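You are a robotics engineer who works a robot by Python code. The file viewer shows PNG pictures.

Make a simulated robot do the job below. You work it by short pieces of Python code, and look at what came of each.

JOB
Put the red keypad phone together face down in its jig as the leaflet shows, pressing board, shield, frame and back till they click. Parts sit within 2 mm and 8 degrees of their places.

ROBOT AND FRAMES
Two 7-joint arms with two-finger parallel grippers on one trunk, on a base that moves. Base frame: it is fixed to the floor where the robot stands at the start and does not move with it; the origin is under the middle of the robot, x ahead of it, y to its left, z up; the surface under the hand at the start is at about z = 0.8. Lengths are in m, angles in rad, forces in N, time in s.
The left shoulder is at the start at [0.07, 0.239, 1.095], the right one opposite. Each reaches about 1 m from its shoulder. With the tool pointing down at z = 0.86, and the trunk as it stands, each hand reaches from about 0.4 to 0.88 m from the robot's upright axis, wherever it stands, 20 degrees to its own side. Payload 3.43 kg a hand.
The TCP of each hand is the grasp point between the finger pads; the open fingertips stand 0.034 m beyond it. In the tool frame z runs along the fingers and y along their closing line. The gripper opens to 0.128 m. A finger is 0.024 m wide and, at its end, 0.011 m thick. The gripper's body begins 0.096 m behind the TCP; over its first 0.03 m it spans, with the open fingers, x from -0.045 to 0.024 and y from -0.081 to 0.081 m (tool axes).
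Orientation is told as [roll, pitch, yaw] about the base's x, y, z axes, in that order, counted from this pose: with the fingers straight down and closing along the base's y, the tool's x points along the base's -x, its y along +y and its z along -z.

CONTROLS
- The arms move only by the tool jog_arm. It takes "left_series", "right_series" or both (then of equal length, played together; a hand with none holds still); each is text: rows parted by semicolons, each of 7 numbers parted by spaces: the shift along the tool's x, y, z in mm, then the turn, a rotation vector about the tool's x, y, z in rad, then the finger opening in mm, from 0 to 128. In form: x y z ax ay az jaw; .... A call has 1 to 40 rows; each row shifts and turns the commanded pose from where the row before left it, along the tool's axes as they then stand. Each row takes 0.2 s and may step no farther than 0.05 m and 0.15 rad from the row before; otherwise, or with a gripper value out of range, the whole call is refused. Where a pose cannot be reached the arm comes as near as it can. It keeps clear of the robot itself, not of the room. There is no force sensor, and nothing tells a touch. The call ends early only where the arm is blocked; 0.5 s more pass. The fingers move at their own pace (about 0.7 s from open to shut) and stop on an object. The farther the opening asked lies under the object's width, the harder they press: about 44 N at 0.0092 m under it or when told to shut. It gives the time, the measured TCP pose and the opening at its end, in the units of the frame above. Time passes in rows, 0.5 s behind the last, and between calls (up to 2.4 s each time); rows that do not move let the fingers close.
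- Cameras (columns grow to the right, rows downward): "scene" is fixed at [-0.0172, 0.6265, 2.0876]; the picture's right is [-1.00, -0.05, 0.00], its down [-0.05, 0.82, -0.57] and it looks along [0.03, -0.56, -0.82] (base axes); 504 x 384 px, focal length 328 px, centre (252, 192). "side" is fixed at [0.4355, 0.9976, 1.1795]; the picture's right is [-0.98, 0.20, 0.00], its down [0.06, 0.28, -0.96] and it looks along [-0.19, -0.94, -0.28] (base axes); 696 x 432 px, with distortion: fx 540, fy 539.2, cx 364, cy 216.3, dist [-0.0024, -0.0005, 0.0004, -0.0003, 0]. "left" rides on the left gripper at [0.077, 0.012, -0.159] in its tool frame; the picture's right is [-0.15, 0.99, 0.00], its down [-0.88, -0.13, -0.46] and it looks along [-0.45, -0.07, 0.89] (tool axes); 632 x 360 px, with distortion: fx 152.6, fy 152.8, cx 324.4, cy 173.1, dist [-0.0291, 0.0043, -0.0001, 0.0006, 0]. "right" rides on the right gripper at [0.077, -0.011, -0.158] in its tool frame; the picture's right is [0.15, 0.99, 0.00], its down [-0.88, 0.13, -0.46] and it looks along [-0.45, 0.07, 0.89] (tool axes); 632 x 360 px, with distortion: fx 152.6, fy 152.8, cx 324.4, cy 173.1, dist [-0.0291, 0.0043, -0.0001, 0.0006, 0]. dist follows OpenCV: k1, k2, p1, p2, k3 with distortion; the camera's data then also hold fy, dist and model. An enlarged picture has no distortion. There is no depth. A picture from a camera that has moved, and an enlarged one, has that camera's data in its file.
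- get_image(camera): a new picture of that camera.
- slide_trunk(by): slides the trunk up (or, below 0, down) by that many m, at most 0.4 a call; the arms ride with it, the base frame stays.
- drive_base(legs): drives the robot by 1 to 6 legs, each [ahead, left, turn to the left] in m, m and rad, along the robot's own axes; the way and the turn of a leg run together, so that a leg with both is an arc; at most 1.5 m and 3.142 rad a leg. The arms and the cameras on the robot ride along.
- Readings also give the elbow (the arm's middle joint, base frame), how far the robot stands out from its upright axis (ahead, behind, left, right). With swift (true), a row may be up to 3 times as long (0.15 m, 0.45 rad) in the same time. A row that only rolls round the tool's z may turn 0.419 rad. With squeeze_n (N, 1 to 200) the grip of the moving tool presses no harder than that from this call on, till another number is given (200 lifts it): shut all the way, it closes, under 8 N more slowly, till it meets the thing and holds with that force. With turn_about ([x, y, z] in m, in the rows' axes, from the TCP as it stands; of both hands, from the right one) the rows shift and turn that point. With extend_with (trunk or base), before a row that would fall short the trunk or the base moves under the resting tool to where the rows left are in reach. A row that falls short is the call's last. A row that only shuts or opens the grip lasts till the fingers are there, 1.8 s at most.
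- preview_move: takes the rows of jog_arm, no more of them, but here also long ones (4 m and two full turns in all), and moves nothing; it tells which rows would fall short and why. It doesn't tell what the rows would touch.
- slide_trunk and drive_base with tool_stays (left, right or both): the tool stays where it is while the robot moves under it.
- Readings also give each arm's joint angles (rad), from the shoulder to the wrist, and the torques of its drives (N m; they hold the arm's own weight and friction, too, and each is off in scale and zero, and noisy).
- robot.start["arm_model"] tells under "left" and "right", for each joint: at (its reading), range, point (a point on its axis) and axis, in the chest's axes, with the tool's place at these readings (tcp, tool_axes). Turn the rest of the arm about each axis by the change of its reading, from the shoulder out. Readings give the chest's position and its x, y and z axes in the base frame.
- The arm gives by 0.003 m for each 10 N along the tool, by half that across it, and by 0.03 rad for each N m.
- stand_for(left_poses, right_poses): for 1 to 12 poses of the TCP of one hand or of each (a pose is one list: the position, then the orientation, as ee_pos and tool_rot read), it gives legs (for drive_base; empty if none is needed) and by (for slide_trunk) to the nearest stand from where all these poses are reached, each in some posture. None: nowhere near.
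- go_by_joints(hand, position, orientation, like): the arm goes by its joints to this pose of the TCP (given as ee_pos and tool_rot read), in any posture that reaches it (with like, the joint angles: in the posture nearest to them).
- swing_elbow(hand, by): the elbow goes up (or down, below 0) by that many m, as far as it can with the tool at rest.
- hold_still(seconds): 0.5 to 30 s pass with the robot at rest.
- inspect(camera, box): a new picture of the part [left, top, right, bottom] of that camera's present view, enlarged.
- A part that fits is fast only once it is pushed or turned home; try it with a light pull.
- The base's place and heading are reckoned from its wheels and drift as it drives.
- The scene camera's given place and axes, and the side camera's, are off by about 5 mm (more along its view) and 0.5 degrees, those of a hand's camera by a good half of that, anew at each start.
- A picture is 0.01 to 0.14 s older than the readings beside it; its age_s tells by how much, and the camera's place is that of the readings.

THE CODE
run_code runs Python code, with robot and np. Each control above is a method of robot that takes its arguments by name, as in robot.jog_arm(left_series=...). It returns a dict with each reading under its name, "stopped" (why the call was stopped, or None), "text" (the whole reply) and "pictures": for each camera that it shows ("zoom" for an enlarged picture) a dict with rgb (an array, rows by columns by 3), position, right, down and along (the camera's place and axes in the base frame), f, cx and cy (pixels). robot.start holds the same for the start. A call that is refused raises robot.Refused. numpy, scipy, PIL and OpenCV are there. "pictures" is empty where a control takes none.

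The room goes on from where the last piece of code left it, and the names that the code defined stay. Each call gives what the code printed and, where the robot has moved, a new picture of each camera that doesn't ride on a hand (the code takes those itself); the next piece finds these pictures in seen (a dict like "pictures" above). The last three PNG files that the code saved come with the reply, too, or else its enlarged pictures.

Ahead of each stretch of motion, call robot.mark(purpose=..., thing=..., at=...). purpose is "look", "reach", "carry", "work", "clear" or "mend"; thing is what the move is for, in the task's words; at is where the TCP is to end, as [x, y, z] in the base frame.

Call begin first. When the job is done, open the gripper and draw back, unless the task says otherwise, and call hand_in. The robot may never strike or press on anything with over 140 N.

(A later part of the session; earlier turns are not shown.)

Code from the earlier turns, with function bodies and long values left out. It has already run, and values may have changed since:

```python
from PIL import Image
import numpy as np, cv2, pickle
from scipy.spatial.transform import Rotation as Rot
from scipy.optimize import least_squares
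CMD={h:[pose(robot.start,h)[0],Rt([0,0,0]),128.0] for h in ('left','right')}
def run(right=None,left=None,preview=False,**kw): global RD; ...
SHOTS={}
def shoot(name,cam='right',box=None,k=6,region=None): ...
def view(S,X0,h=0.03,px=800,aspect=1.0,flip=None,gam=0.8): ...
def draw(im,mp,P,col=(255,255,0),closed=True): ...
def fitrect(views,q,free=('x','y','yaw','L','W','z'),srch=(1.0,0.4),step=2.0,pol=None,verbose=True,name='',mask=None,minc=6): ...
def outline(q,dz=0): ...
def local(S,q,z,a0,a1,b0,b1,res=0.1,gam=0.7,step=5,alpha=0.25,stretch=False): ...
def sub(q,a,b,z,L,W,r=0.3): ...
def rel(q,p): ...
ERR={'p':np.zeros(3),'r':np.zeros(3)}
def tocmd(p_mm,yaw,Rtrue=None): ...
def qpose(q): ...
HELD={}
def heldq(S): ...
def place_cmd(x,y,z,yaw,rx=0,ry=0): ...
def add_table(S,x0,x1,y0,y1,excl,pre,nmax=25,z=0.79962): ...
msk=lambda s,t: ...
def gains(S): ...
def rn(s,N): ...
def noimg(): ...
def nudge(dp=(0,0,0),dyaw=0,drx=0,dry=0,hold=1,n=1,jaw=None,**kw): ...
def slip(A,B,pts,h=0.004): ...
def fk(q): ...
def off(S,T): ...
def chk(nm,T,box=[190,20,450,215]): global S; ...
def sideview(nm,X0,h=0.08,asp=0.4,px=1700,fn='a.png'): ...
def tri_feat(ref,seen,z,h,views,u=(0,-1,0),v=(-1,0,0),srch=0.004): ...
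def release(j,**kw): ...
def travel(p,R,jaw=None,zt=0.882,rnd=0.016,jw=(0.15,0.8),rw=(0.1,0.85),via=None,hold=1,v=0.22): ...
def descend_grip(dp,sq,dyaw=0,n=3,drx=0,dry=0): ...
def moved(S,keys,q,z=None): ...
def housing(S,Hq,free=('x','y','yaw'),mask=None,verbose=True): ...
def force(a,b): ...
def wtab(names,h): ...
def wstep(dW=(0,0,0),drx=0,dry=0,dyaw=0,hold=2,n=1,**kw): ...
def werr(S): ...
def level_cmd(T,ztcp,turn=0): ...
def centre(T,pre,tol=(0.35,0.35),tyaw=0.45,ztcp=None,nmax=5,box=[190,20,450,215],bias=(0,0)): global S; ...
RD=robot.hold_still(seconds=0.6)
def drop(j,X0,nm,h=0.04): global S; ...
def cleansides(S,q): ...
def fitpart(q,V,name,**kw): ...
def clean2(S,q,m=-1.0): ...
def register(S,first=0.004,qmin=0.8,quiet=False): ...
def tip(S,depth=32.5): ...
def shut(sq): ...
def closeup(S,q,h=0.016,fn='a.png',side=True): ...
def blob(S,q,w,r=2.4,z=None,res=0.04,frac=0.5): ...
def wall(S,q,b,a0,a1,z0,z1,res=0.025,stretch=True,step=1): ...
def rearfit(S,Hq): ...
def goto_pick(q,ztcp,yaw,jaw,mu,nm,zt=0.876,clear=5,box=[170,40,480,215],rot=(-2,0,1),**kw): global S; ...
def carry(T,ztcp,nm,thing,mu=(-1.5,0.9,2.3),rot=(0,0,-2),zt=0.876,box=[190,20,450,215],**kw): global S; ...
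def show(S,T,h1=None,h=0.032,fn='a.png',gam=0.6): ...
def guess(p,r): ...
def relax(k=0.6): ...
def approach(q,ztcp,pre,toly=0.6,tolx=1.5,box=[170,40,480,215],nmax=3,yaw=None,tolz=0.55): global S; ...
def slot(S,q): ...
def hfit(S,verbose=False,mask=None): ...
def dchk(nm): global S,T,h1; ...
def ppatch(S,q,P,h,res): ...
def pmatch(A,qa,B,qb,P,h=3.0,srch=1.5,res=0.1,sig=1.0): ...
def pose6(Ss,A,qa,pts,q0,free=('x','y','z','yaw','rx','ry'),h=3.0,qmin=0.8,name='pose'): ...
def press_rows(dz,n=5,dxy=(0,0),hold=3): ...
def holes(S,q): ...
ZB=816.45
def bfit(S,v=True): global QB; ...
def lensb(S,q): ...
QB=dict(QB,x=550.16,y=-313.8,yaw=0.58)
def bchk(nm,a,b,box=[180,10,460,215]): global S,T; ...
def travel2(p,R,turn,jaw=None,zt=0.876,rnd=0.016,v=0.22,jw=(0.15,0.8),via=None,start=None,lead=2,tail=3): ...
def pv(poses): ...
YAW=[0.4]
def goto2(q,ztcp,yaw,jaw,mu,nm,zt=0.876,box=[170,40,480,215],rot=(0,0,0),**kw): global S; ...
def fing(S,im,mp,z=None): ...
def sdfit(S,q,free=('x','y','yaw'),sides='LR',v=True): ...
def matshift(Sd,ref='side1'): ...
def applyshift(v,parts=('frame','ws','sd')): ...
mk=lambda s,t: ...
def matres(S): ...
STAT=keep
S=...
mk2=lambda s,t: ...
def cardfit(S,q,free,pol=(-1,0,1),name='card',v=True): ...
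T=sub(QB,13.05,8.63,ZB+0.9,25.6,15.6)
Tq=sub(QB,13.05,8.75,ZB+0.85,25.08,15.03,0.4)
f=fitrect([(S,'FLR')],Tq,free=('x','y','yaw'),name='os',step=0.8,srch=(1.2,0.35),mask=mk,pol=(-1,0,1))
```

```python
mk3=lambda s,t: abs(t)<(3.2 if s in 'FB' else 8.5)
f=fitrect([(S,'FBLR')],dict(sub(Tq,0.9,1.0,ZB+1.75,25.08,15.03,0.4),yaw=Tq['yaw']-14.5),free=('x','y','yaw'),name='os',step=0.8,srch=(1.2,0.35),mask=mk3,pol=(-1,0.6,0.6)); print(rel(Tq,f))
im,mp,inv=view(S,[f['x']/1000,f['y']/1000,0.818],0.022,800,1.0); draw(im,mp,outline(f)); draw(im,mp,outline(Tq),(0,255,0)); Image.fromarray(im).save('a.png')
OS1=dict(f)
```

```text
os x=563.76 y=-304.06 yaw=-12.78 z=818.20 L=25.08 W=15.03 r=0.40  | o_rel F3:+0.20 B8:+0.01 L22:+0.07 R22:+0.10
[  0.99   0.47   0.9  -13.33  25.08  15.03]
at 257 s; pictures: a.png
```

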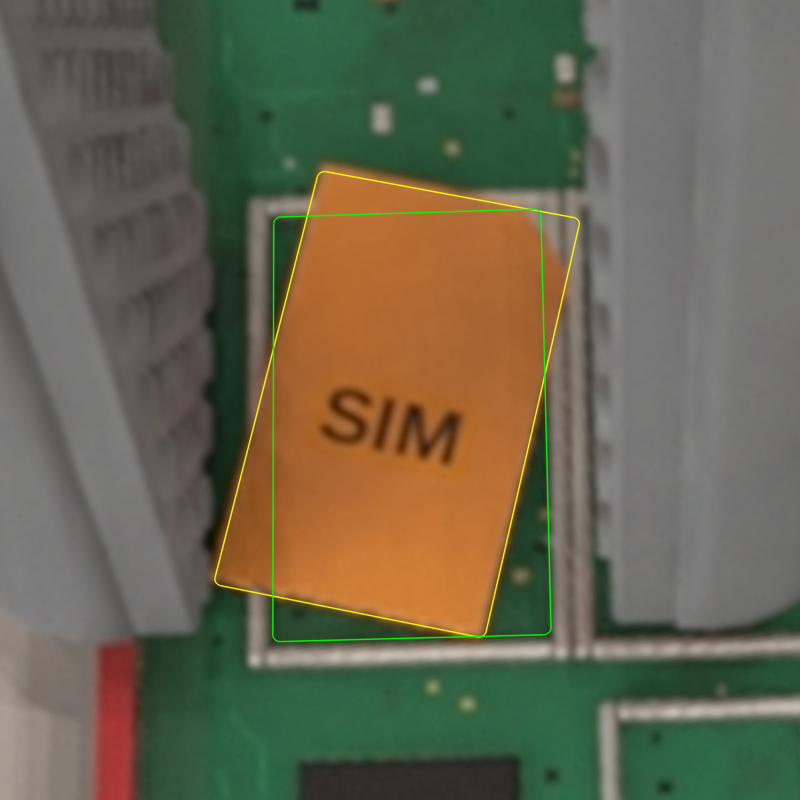

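```python
robot.mark(purpose='mend',thing='orange SIM',at=[0.5645,-0.3044,0.853])
RD0=RD
guess((-1.9,1.6,1.6),(4.6,-1,-0.5)); p1,R1=tocmd([OS1['x']+0.8,OS1['y']-0.4,855.3],OS1['yaw'])
p,R,j=CMD['right']; rv=Rot.from_matrix(R1@R.T).as_rotvec()
w=[(p+(p1-p)*a+[0,0,0.0005],Rot.from_rotvec(rv*a).as_matrix()@R,jj) for a,jj in ((0.3,16),(0.7,9),(1,4))]
w+=[(p1+[0,0,dz/1000],R1,4) for dz in (-1.0,-2.2,-2.8,-2.8,-2.8,-2.8)]
run(right=w,squeeze_n=200); print(force(RD0,RD)); YAW[0]=OS1['yaw']
S=shoot('o_d0',box=[180,10,460,215]); register(S,0.003); bfit(S); Tq=sub(QB,13.05,8.75,ZB+0.85,25.08,15.03,0.4)
def dshow(q,Tq,h=0.022,xs=None):
    im,mp,inv=view(S,[Tq['x']/1000,Tq['y']/1000,0.818],h,900,1.0,gam=0.65); draw(im,mp,outline(q)); draw(im,mp,outline(Tq),(0,255,0)); Image.fromarray(im).save('a.png')
    sideview('sd',[Tq['x']/1000,Tq['y']/1000,0.818],h=0.025,asp=0.4,px=1200,fn='b.png')
dshow(OS1,Tq)
```

```text
t=259.0 n=9 cmd [ 566.46 -306.06  850.9 ] read-cmd [-0.56  2.96  2.5 ] rot [2.  5.7 0.6] open 4.4 stopped None
[-0.6 -0.2  1.7]
o_d0 n 24 median 0.056 bad ['t6', 'rng'] edges {'jig': (41, 0.06), 'rb': (20, 0.04), 'rd2': (1, 0.05), 'mat': (7, 0.01)}
o_d0 tool [ 565.04 -303.68  853.74] rpy deg [ -0.24   0.09 -12.66] err [-1.42  2.38  2.84] [0.9 1.5 1.6]
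   board 10 rms 0.065 x=549.78 y=-313.48 z=816.45 yaw=0.52 rx=0.00 ry=0.00
at 259 s; pictures: scene, side, a.png, b.png
```

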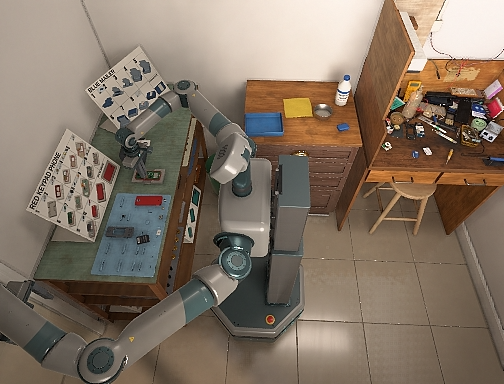

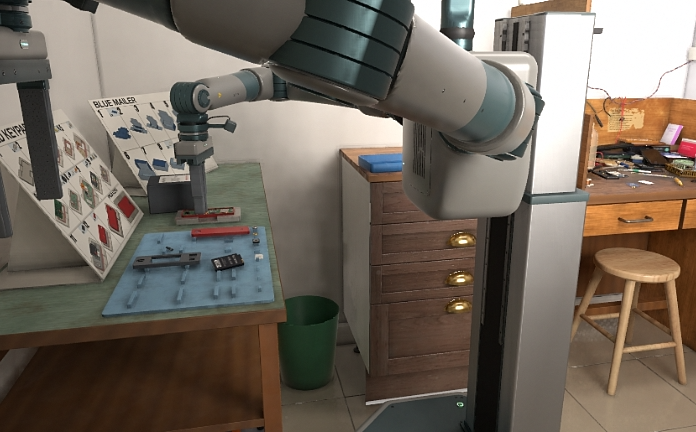

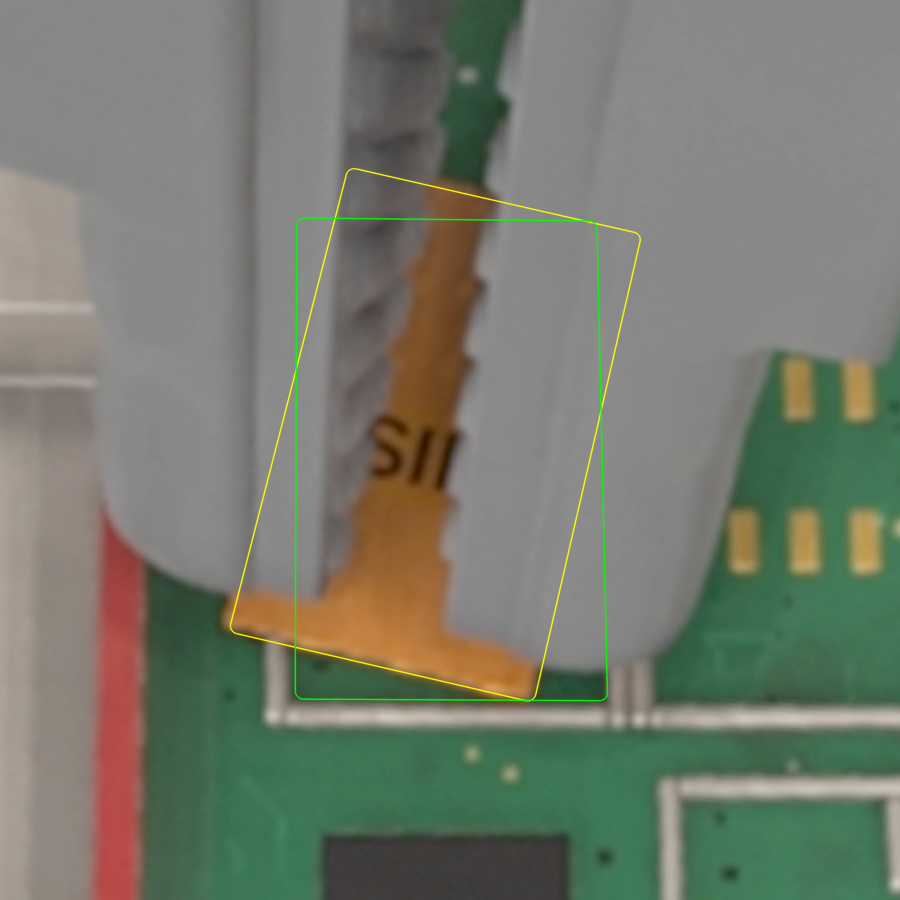

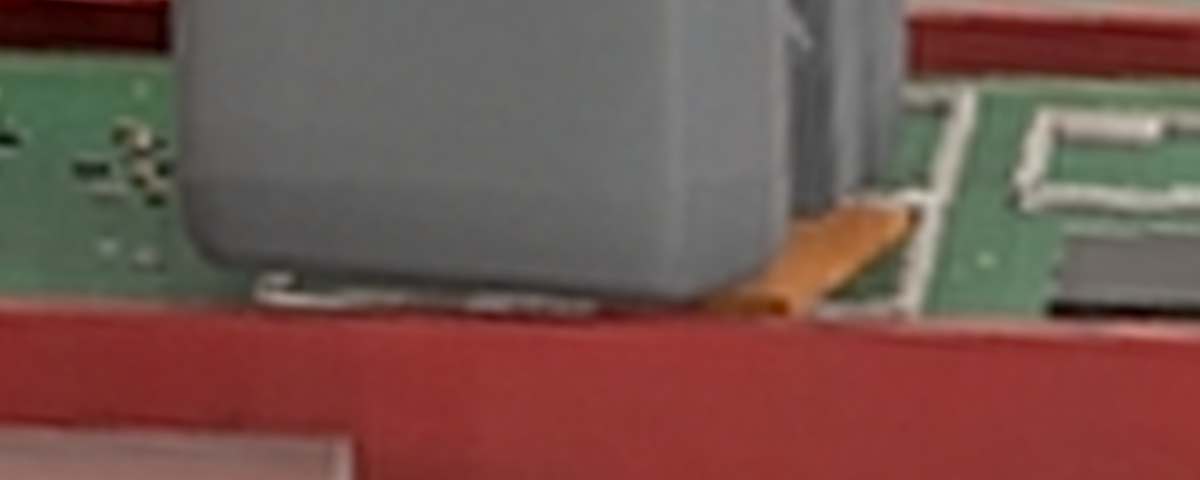

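```python
p,R,j=CMD['right']
w=[(p,R,0),(p+[0,-0.0008,-0.0003],R,0),(p+[0,-0.0012,-0.0007],R,0)]; w+=[w[-1]]*3
run(right=w,squeeze_n=5); print(force(RD0,RD))
S=shoot('o_d1',box=[180,10,460,215]); register(S,0.003); bfit(S); Tq=sub(QB,13.05,8.75,ZB+0.85,25.08,15.03,0.4)
dshow(OS1,Tq)
```

```text
t=260.6 n=6 cmd [ 566.46 -307.26  850.2 ] read-cmd [-0.86  3.66  2.8 ] rot [ 1.5 -1.3  1.6] open 0.1 stopped None
[0.2 1.6 1.8]
o_d1 n 24 median 0.065 bad ['t6', 'rng', 'u3'] edges {'jig': (41, 0.06), 'rb': (20, 0.07), 'rd2': (1, 0.03), 'mat': (15, 0.08)}
o_d1 tool [ 564.78 -304.11  853.31] rpy deg [ -0.08  -0.28 -12.67] err [-1.68  3.15  3.11] [ 2.2 -5.4  1.5]
   board 10 rms 0.051 x=549.91 y=-314.35 z=816.45 yaw=0.54 rx=0.00 ry=0.00
at 261 s; pictures: scene, side, a.png, b.png
```

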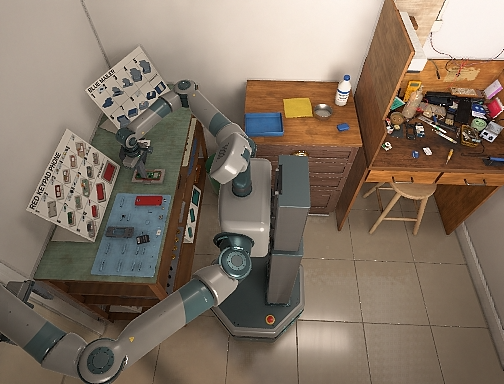

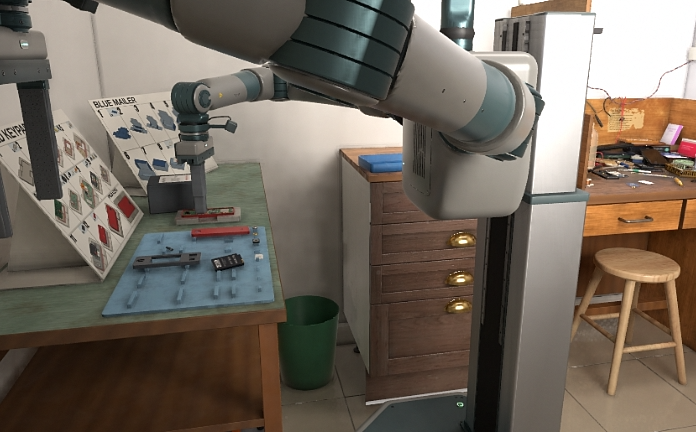

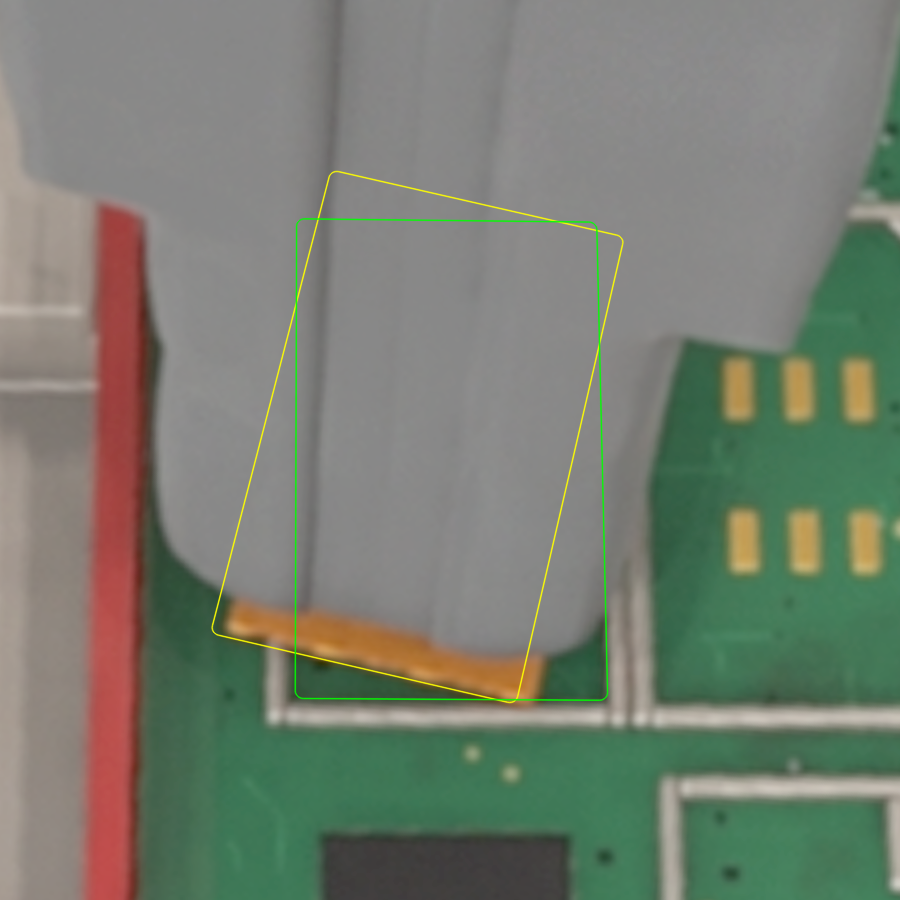

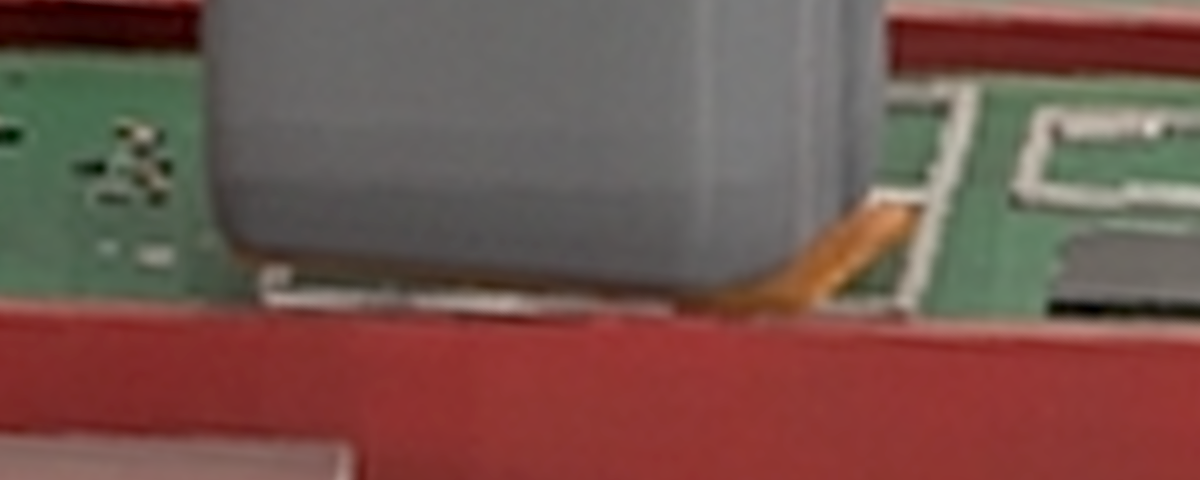

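```python
nudge((-1.4,0.9,0),dyaw=14.2,n=4,hold=4); print(force(RD0,RD)); YAW[0]+=14.2
S=shoot('o_d2',box=[180,10,460,215]); register(S,0.003); bfit(S); Tq=sub(QB,13.05,8.75,ZB+0.85,25.08,15.03,0.4)
dshow(Tq,Tq)
```

```text
t=262.3 n=8 cmd [ 565.06 -306.36  850.2 ] read-cmd [-3.06  2.06  2.7 ] rot [-1.3  0.   3.8] open 0.1 stopped None
[0.3 0.5 4.9]
o_d2 n 24 median 0.063 bad ['rng', 'u3', 'u15'] edges {'jig': (40, 0.04), 'mat': (3, 0.07), 'rd1': (9, 0.06), 'rd2': (10, 0.05), 'rb': (16, 0.04)}
o_d2 tool [ 563.29 -304.53  852.88] rpy deg [-0.15 -0.15  1.59] err [-1.77  1.83  2.68] [ 2.1 -2.6  2.5]
   board 12 rms 0.047 x=549.93 y=-314.32 z=816.45 yaw=0.53 rx=0.00 ry=0.00
at 262 s; pictures: scene, side, a.png, b.png
```

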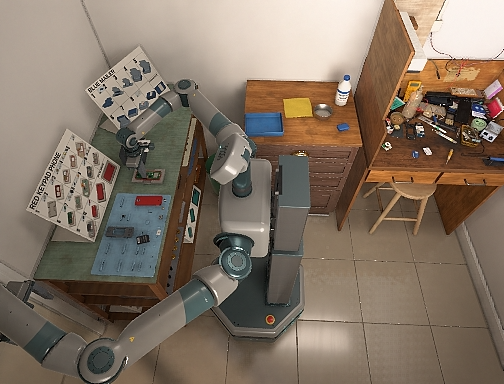

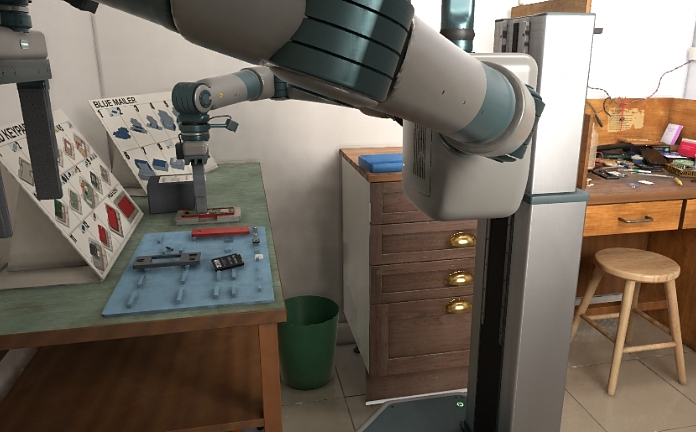

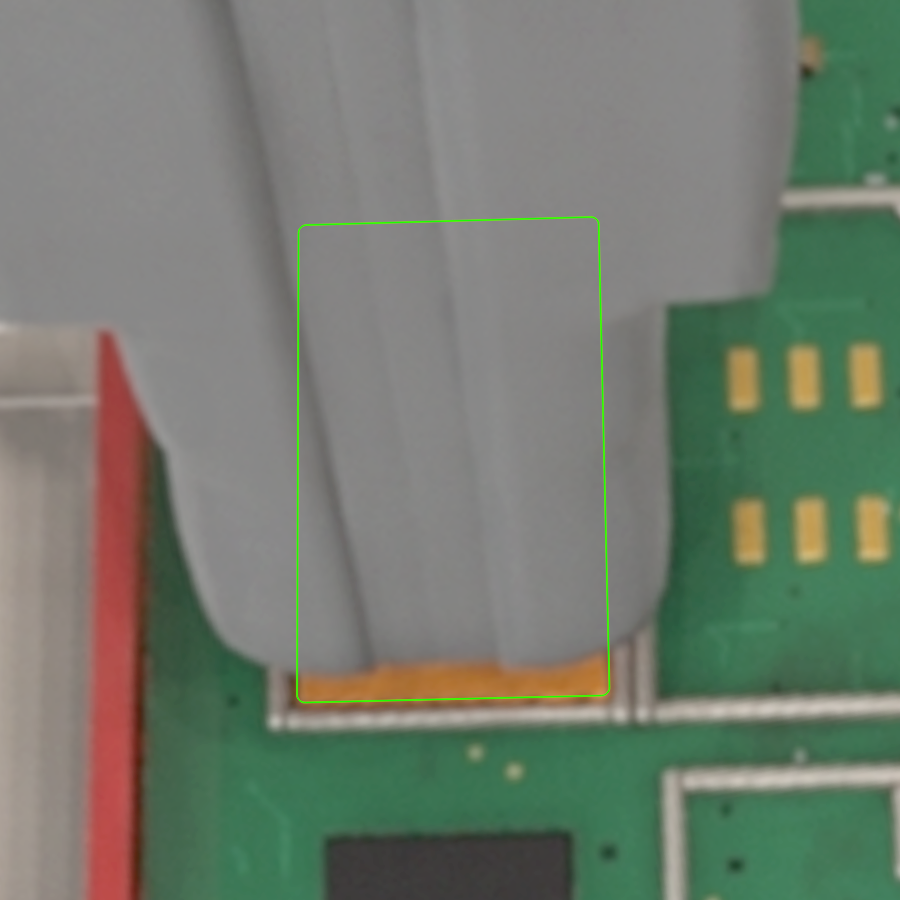

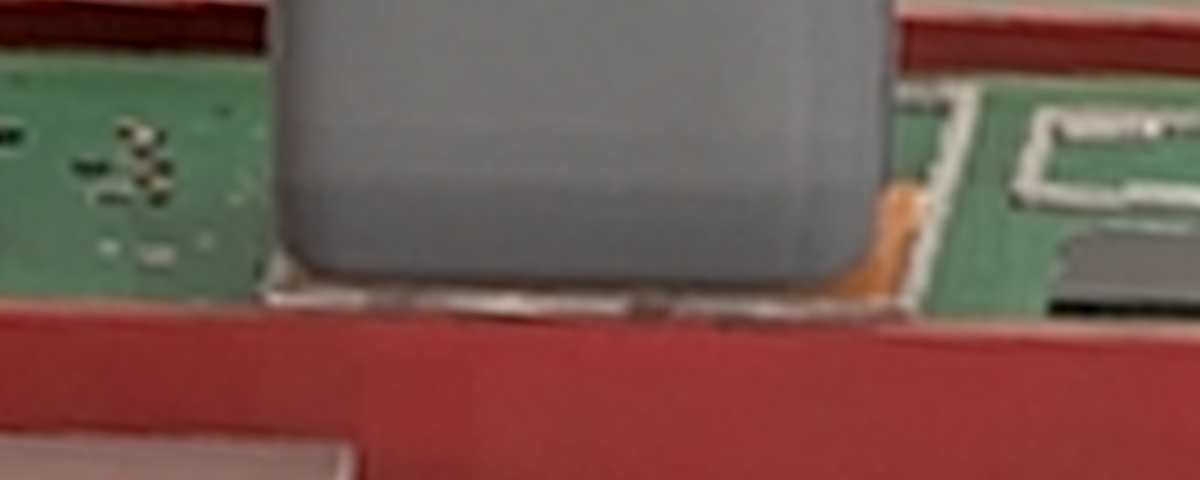

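```python
a=local(S,Tq,ZB+1,-16,-8,-11,11,res=0.016,gam=0.7,alpha=0.1,step=1)
Sx=SHOTS['c_m2']; qb=dict(QB,x=549.69,y=-313.47,yaw=0.47)
b=local(Sx,sub(qb,13.05,8.75,ZB+1,25,15),ZB+1,-16,-8,-11,11,res=0.016,gam=0.7,alpha=0.1,step=1)
Image.fromarray(np.vstack([a,b])).save('a.png')
X0=[0.553,-0.306,0.818]
im,mp,_=view(SHOTS['sd'],X0,0.008,700,0.8); im0,_,_=view(SHOTS['sd_b1'],X0,0.008,700,0.8); im1,_,_=view(SHOTS['side4'],X0,0.008,700,0.8)
Image.fromarray(np.hstack([im,im1])).save('b.png')
```

```text
at 262 s; pictures: a.png, b.png
```

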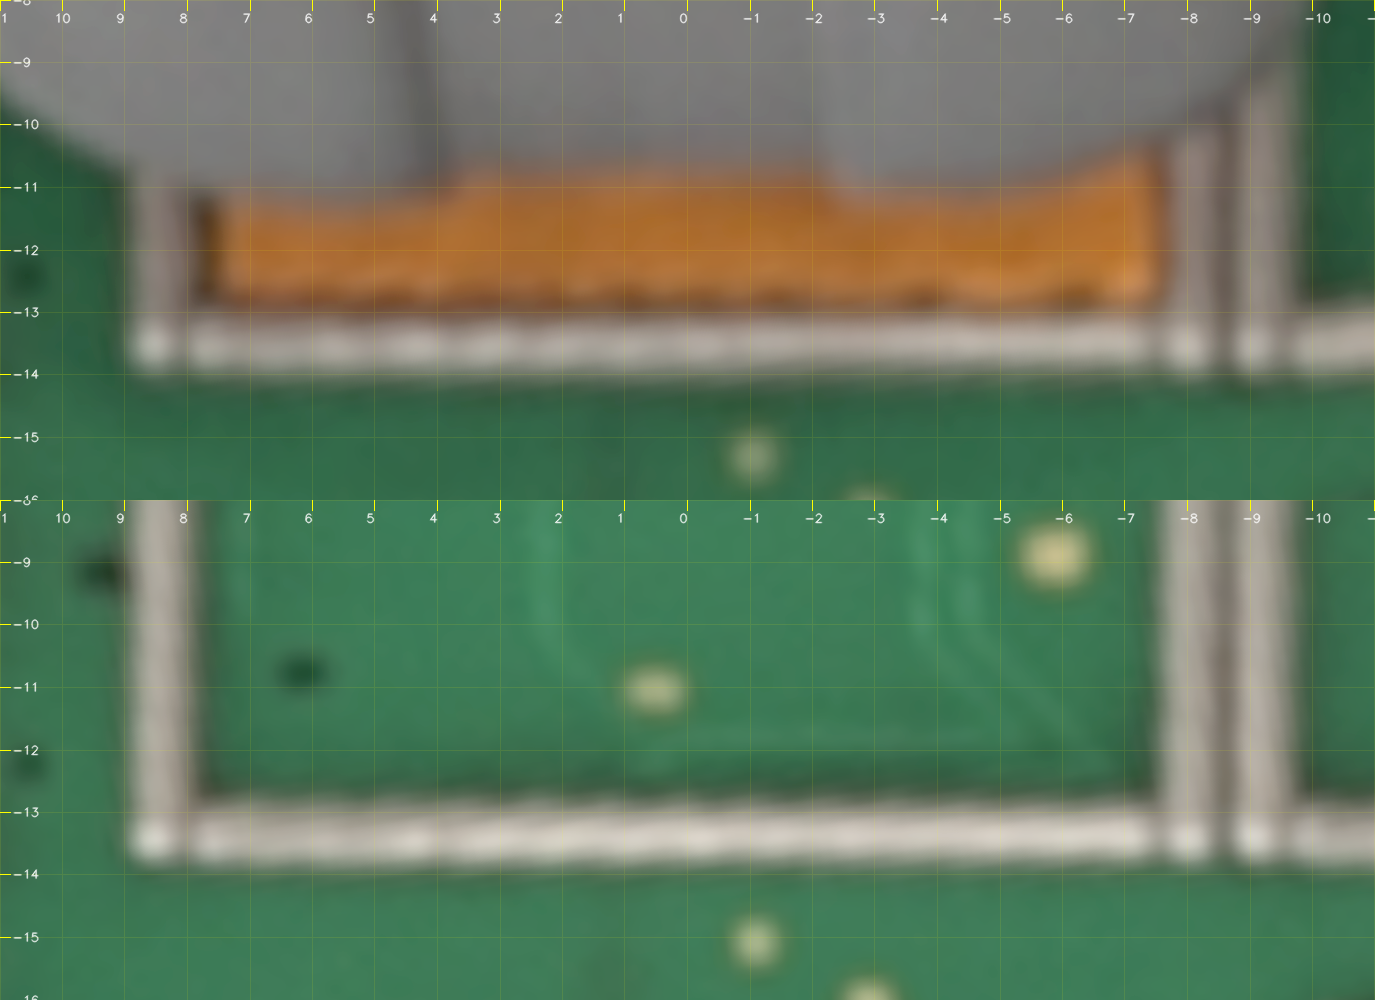

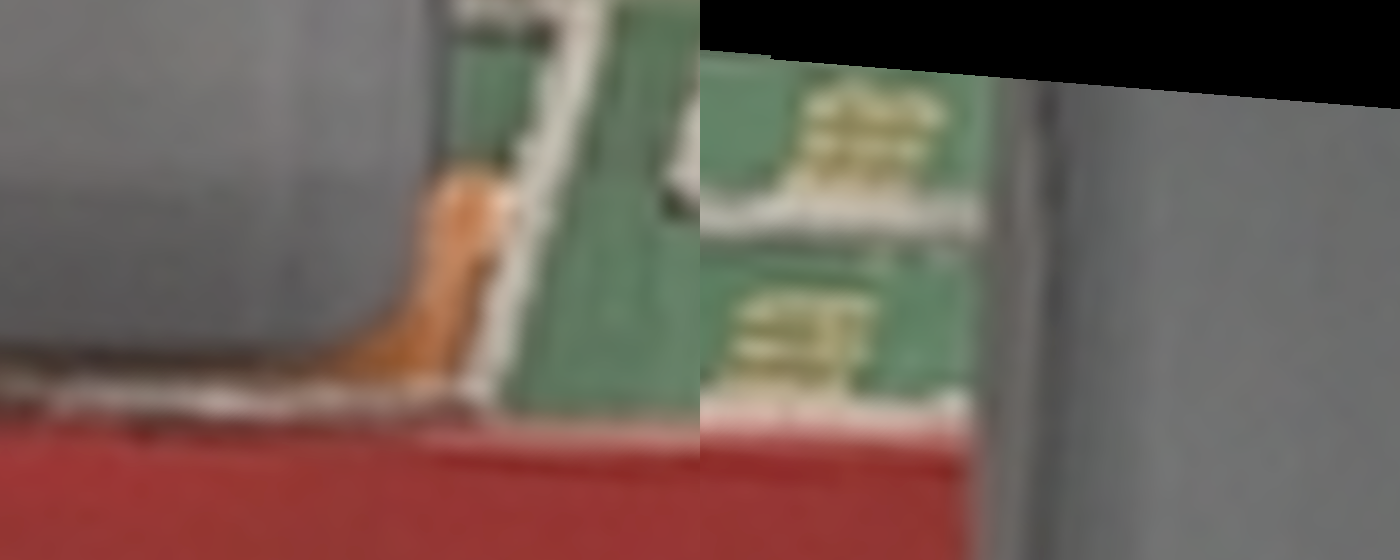

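```python
nudge((1.3,0.3,0),dyaw=-0.5,n=2,hold=4); print(force(RD0,RD)); YAW[0]-=0.5
S=shoot('o_d3',box=[180,10,460,215]); register(S,0.003); bfit(S); Tq=sub(QB,13.05,8.75,ZB+0.85,25.08,15.03,0.4)
a=local(S,Tq,ZB+1,-16,-8,-11,11,res=0.016,gam=0.7,alpha=0.1,step=1); Image.fromarray(a).save('a.png')
sideview('sd',[Tq['x']/1000,Tq['y']/1000,0.818],h=0.02,asp=0.4,px=1300,fn='b.png');
```

```text
t=263.6 n=6 cmd [ 566.36 -306.06  850.2 ] read-cmd [-4.06  1.76  2.8 ] rot [0.6 4.1 2.5] open 0.1 stopped None
[-1.5  0.6  3.1]
o_d3 n 24 median 0.079 bad ['rng', 'u15'] edges {'jig': (41, 0.05), 'mat': (3, 0.05), 'rd1': (8, 0.07), 'rd2': (12, 0.08), 'rb': (17, 0.04)}
o_d3 tool [ 563.53 -304.47  852.94] rpy deg [-0.25  0.02  1.08] err [-2.83  1.59  2.74] [0.4 0.5 2.3]
   board 12 rms 0.047 x=549.95 y=-314.34 z=816.45 yaw=0.50 rx=0.00 ry=0.00
at 264 s; pictures: scene, side, a.png, b.png
```

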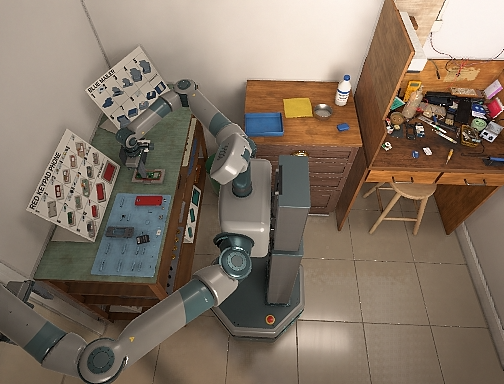

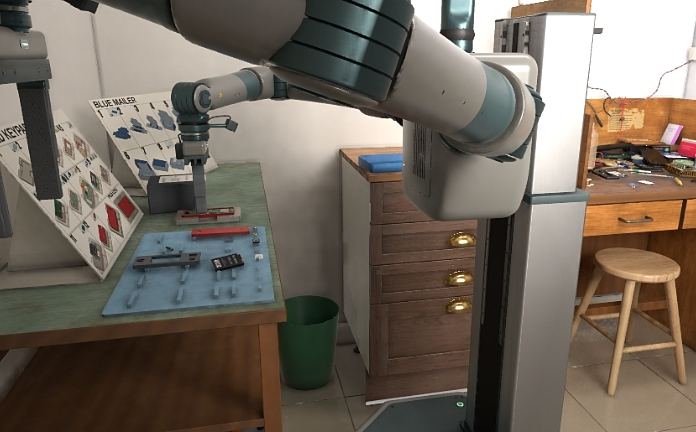

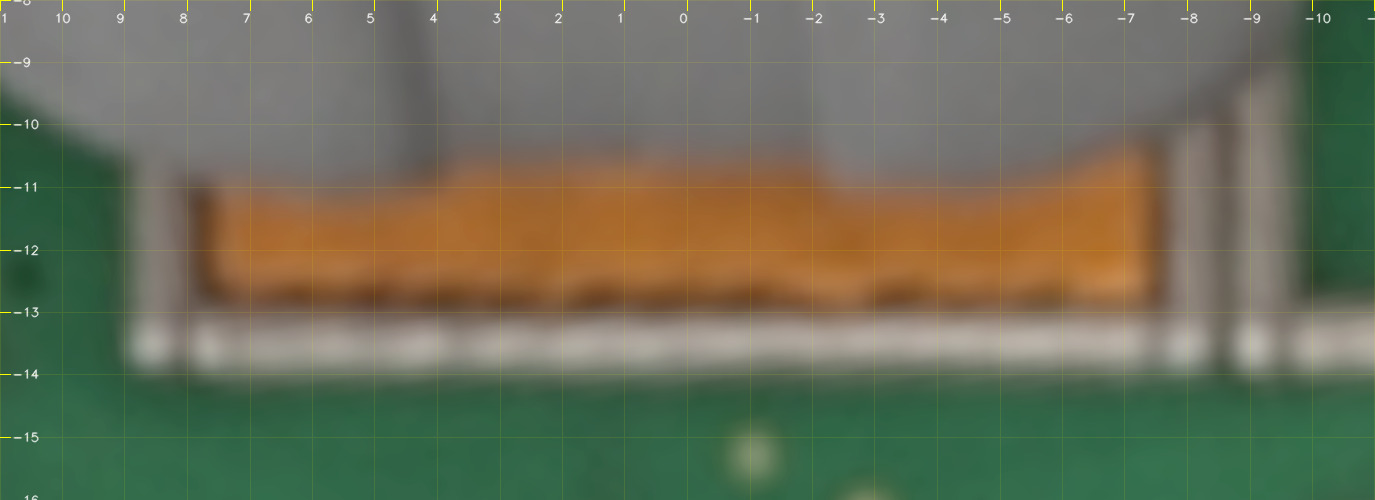

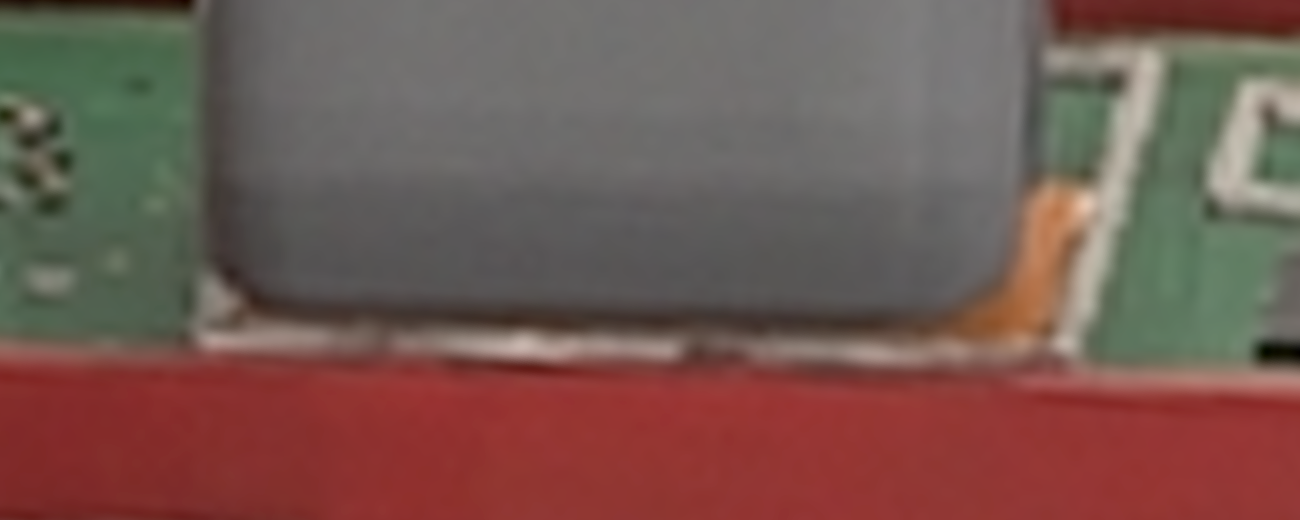

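```python
nudge((-0.9,1.0,0),dyaw=2.5,n=2,hold=4); print(force(RD0,RD)); YAW[0]+=2.5
S=shoot('o_d4',box=[180,10,460,215]); register(S,0.003); bfit(S); Tq=sub(QB,13.05,8.75,ZB+0.85,25.08,15.03,0.4)
a=local(S,Tq,ZB+1,-16,-8,-11,11,res=0.016,gam=0.7,alpha=0.1,step=1); Image.fromarray(a).save('a.png')
sideview('sd',[Tq['x']/1000,Tq['y']/1000,0.818],h=0.02,asp=0.4,px=1300,fn='b.png');
```

```text
t=264.9 n=6 cmd [ 565.46 -305.06  850.2 ] read-cmd [-1.26  2.66  3.1 ] rot [ 4.9 -2.7  1.9] open 0.1 stopped None
[ 0.8 -1.1  1.1]
o_d4 n 23 median 0.064 bad ['rng'] edges {'jig': (41, 0.05), 'mat': (3, 0.05), 'rd1': (10, 0.06), 'rd2': (10, 0.06), 'rb': (1, 0.09)}
o_d4 tool [ 563.49 -303.63  852.52] rpy deg [ 0.1  -0.3   3.52] err [-1.97  1.43  2.32] [ 6.7 -4.8  1.4]
   board 12 rms 0.047 x=549.93 y=-313.70 z=816.45 yaw=0.72 rx=0.00 ry=0.00
at 265 s; pictures: scene, side, a.png, b.png
```

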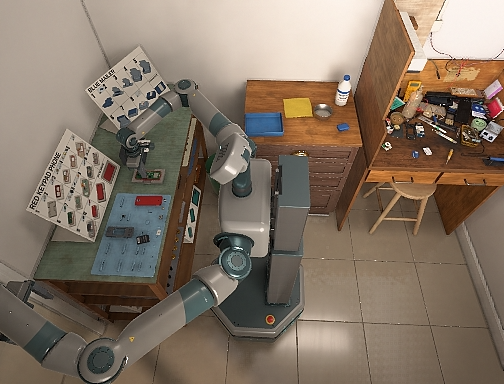

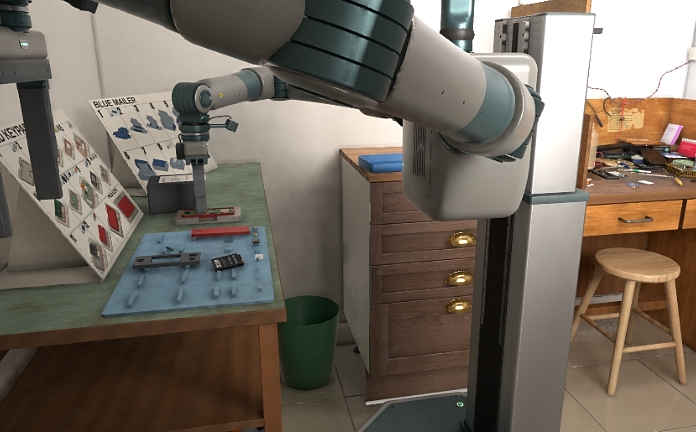

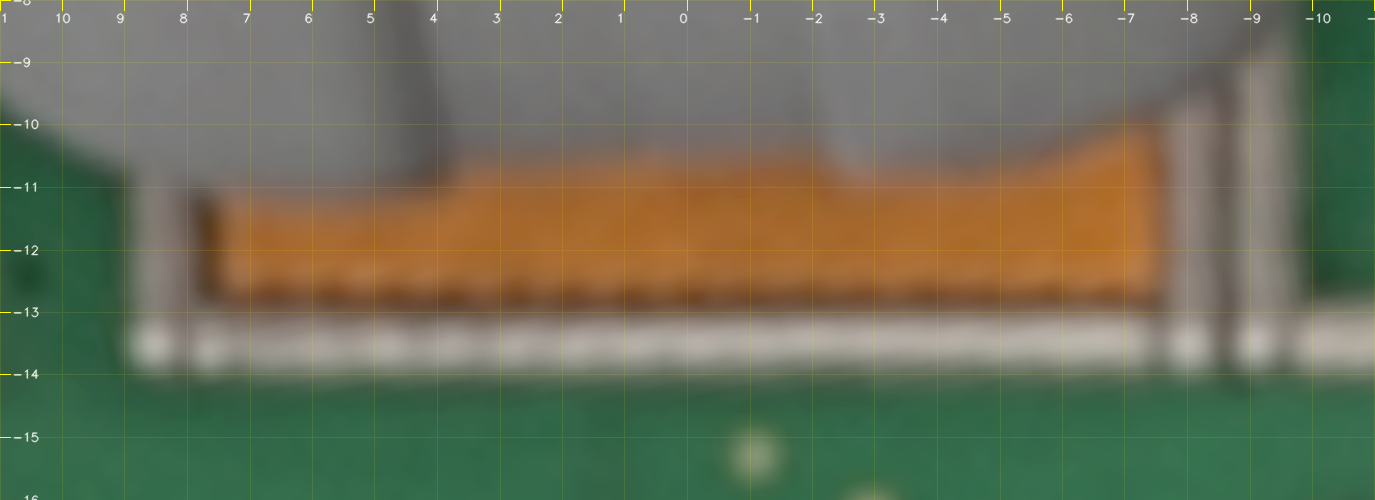

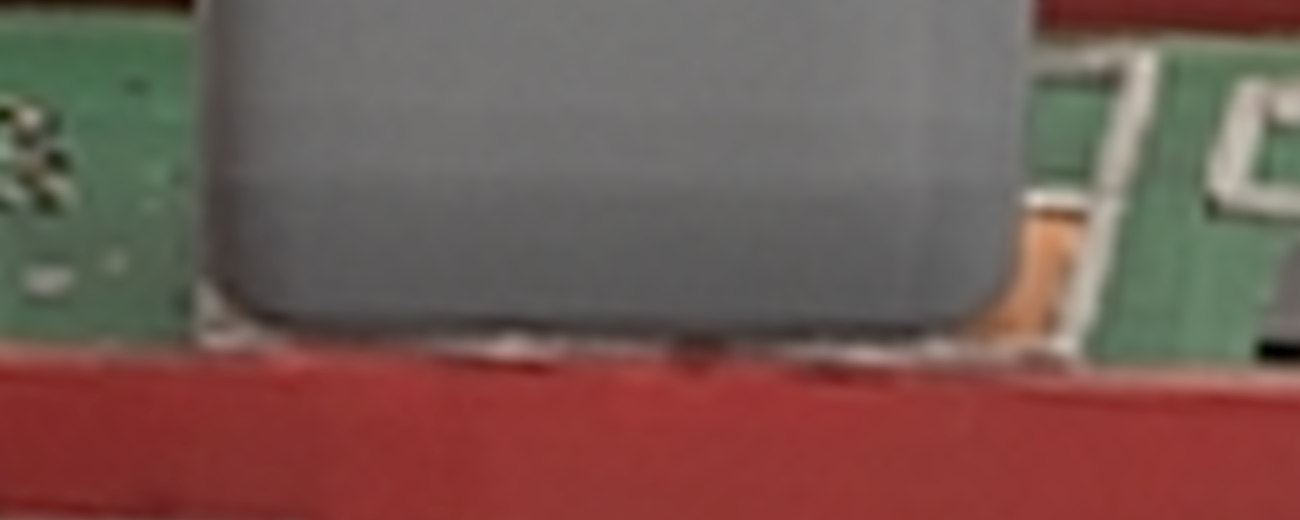

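```python
Sd,im,mp,inv=sideview('sd_x',[0.611,-0.080,0.808],h=0.016,asp=0.7,px=1000,fn='b.png')
SX=SHOTS['x_u1']; ERR0=dict(ERR); guess((-0.9,1.73,2.05),(-3,-1,0)); register(SX,0.002); ERR.update(ERR0)
im2,mp2,inv2=view(SX,[0.611,-0.080,0.808],0.016,1000,0.9,gam=0.7); Image.fromarray(im2).save('a.png')
print(STAT['rd1']['q'],STAT['rd2']['q'])
```

```text
x_u1 n 14 median 0.132 bad ['ws', 't10', 'spk', 'vib'] edges {'mat': (40, 0.09), 'pw': (4, 0.06), 'rd1': (10, 0.05), 'rd2': (10, 0.05), 'rb': (13, 0.18)}
x_u1 tool [552.63 -92.19 846.82] rpy deg [  0.18  -0.05 -89.43] err [-0.57  1.31  2.02] [-3.9  0.8  1.2]
{'x': 586.9714400324781, 'y': -78.00124490916865, 'yaw': np.float64(0.5329567824259172), 'L': 5.995908141502185, 'W': 30.506232423340066, 'z': 811.199931405713, 'r': 0.2} {'x': 618.7376368283823, 'y': -76.79655911092014, 'yaw': np.float64(0.5329567824259172), 'L': 6.013127790908556, 'W': 28.64590706986755, 'z': 811.2089558690168, 'r': 0.2}
at 265 s; pictures: b.png, a.png
```

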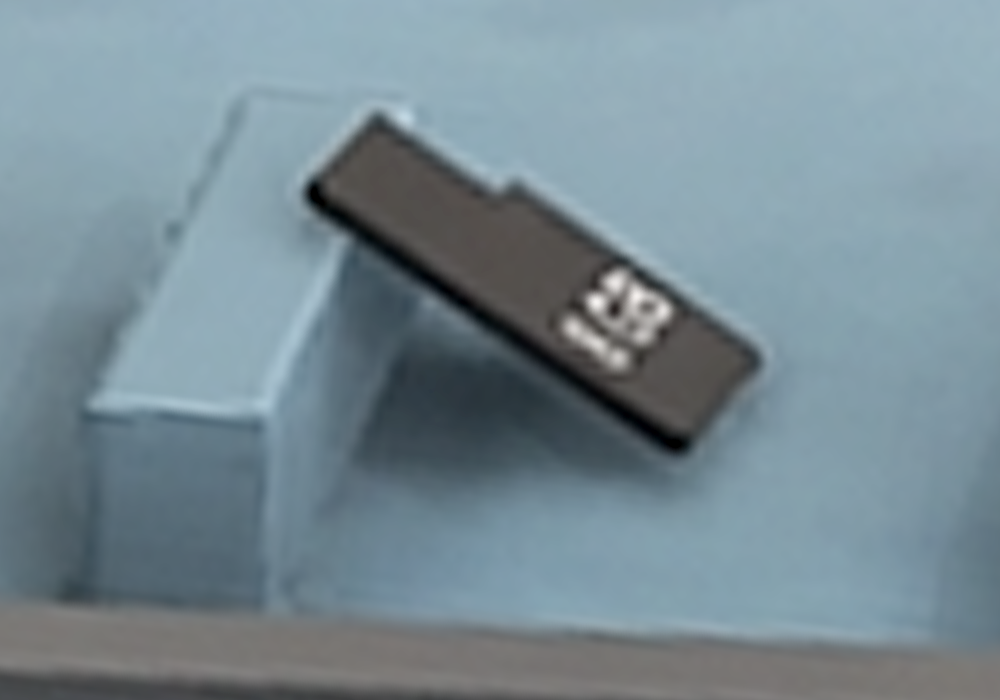

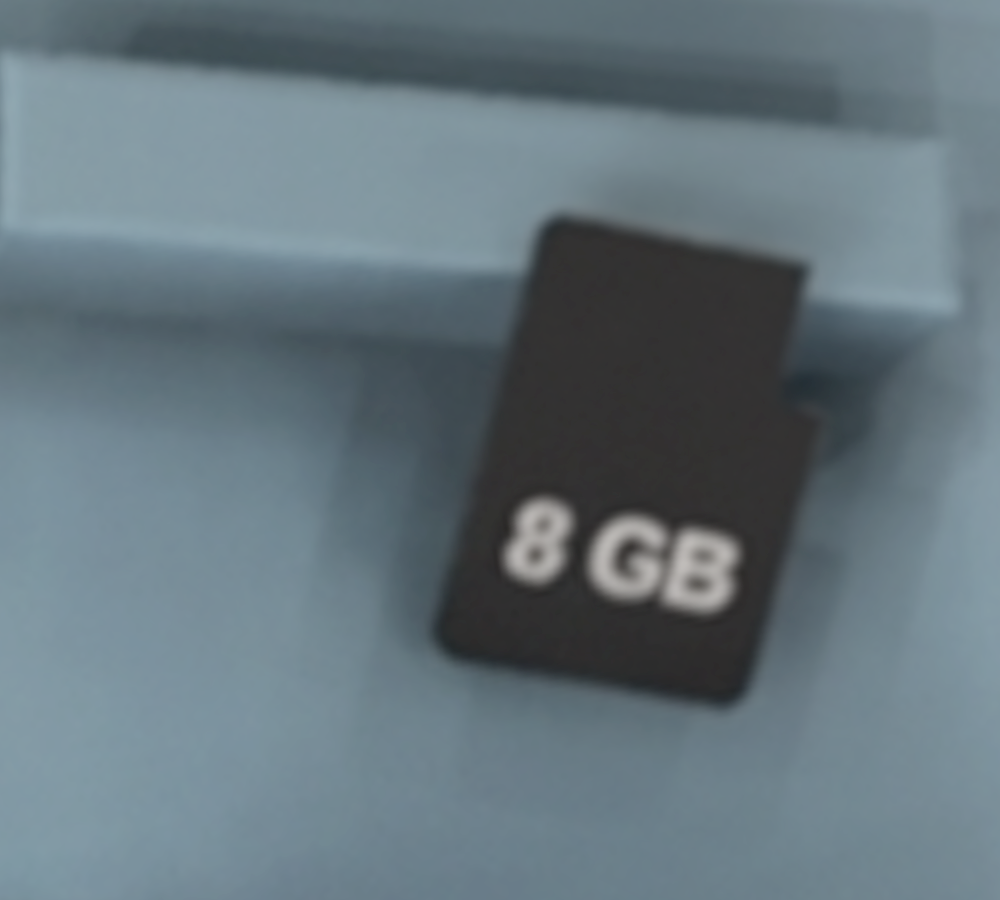

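```python
CP=np.array([(7.5,5.5,0),(7.5,-4,0),(3,-4,0),(3,-5.5,0),(-7.5,-5.5,0),(-7.5,5.5,0)])/1000
U1=np.array([(540,205),(810,265),(778,402),(828,412),(740,714),(425,652)],float); U2=np.array([(305,183),(378,110),(500,190),(517,178),(770,355),(690,440)],float)
def f(v):
    c,Rp=qpose(dict(zip(('x','y','z','yaw','rx','ry'),v))); X=c+CP@Rp.T
    return np.r_[(mp2(X)-U1).ravel(),(mp(X)-U2+[0,0]).ravel()]/31
s=least_squares(f,[610,-81,809,-5,0,-33]); print(np.round(s.x,2),np.round(s.fun,2))
QS=dict(zip(('x','y','z','yaw','rx','ry'),map(float,s.x))); QS.update(L=15,W=11,r=0.6)
c,Rp=qpose(QS); print(np.round((c+CP@Rp.T)*1000,1))
noimg()
```

```text
[610.43 -84.31 809.32  -7.26   4.18 -30.2 ] [ 0.06  0.08  0.23  0.11  0.07  0.02 -0.17 -0.   -0.08  0.22 -0.13  0.19 -0.09 -0.03 -0.03 -0.04 -0.24 -0.12 -0.41 -0.1   0.14  0.02  0.04  0.08]
[[617.4 -79.7 813.4]
 [616.5 -89.1 812.8]
 [612.6 -88.6 810.6]
 [612.5 -90.1 810.5]
 [603.5 -89.  805.2]
 [604.5 -78.  805.9]]
at 265 s; pictures: _.png
```

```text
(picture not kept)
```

```python
robot.mark(purpose='reach',thing='SD card',at=[0.6028,-0.0837,0.8415])
goto2(dict(x=602.7,y=-83.9),850.3,-2.5,18,(-1.4,1.0,1.6),'x2_hov',rot=(0,0,0),box=[150,10,490,215])
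print(tip(S))
im,mp,inv=view(S,[0.603,-0.082,0.808],0.03,1200,0.9,gam=0.7); draw(im,mp,outline(QS)); fing(S,im,mp,811.2)
for k in ('rd1','rd2'): draw(im,mp,outline(STAT[k]['q']),(0,255,0))
Image.fromarray(im).save('a.png')
sideview('sd',[0.56,-0.314,0.817],h=0.05,fn='b.png');
```

```text
t=268.2 n=12 cmd [604.1 -84.9 848.7] read-cmd [-0.7  2.8  2.1] rot [-1.   1.   0.6] open 18.4 stopped None
x2_hov n 10 median 0.086 bad [] edges {'rd2': (10, 0.04), 'jig': (10, 0.04), 'rh1': (11, 0.13), 'mat': (38, 0.04), 'pw': (1, 0.18), 'rd1': (13, 0.02), 'rk1': (13, 0.23), 'rk2': (13, 0.15), 'rb': (18, 0.02)}
x2_hov tool [602.45 -83.5  850.7 ] rpy deg [-0.12 -0.3  -2.48] err [-1.65  1.4   2.  ] [-2.3 -5.1  0.3]
(array([602.6126, -83.5729, 818.2011]), np.float64(850.7005637074874))
at 268 s; pictures: scene, side, a.png, b.png
```

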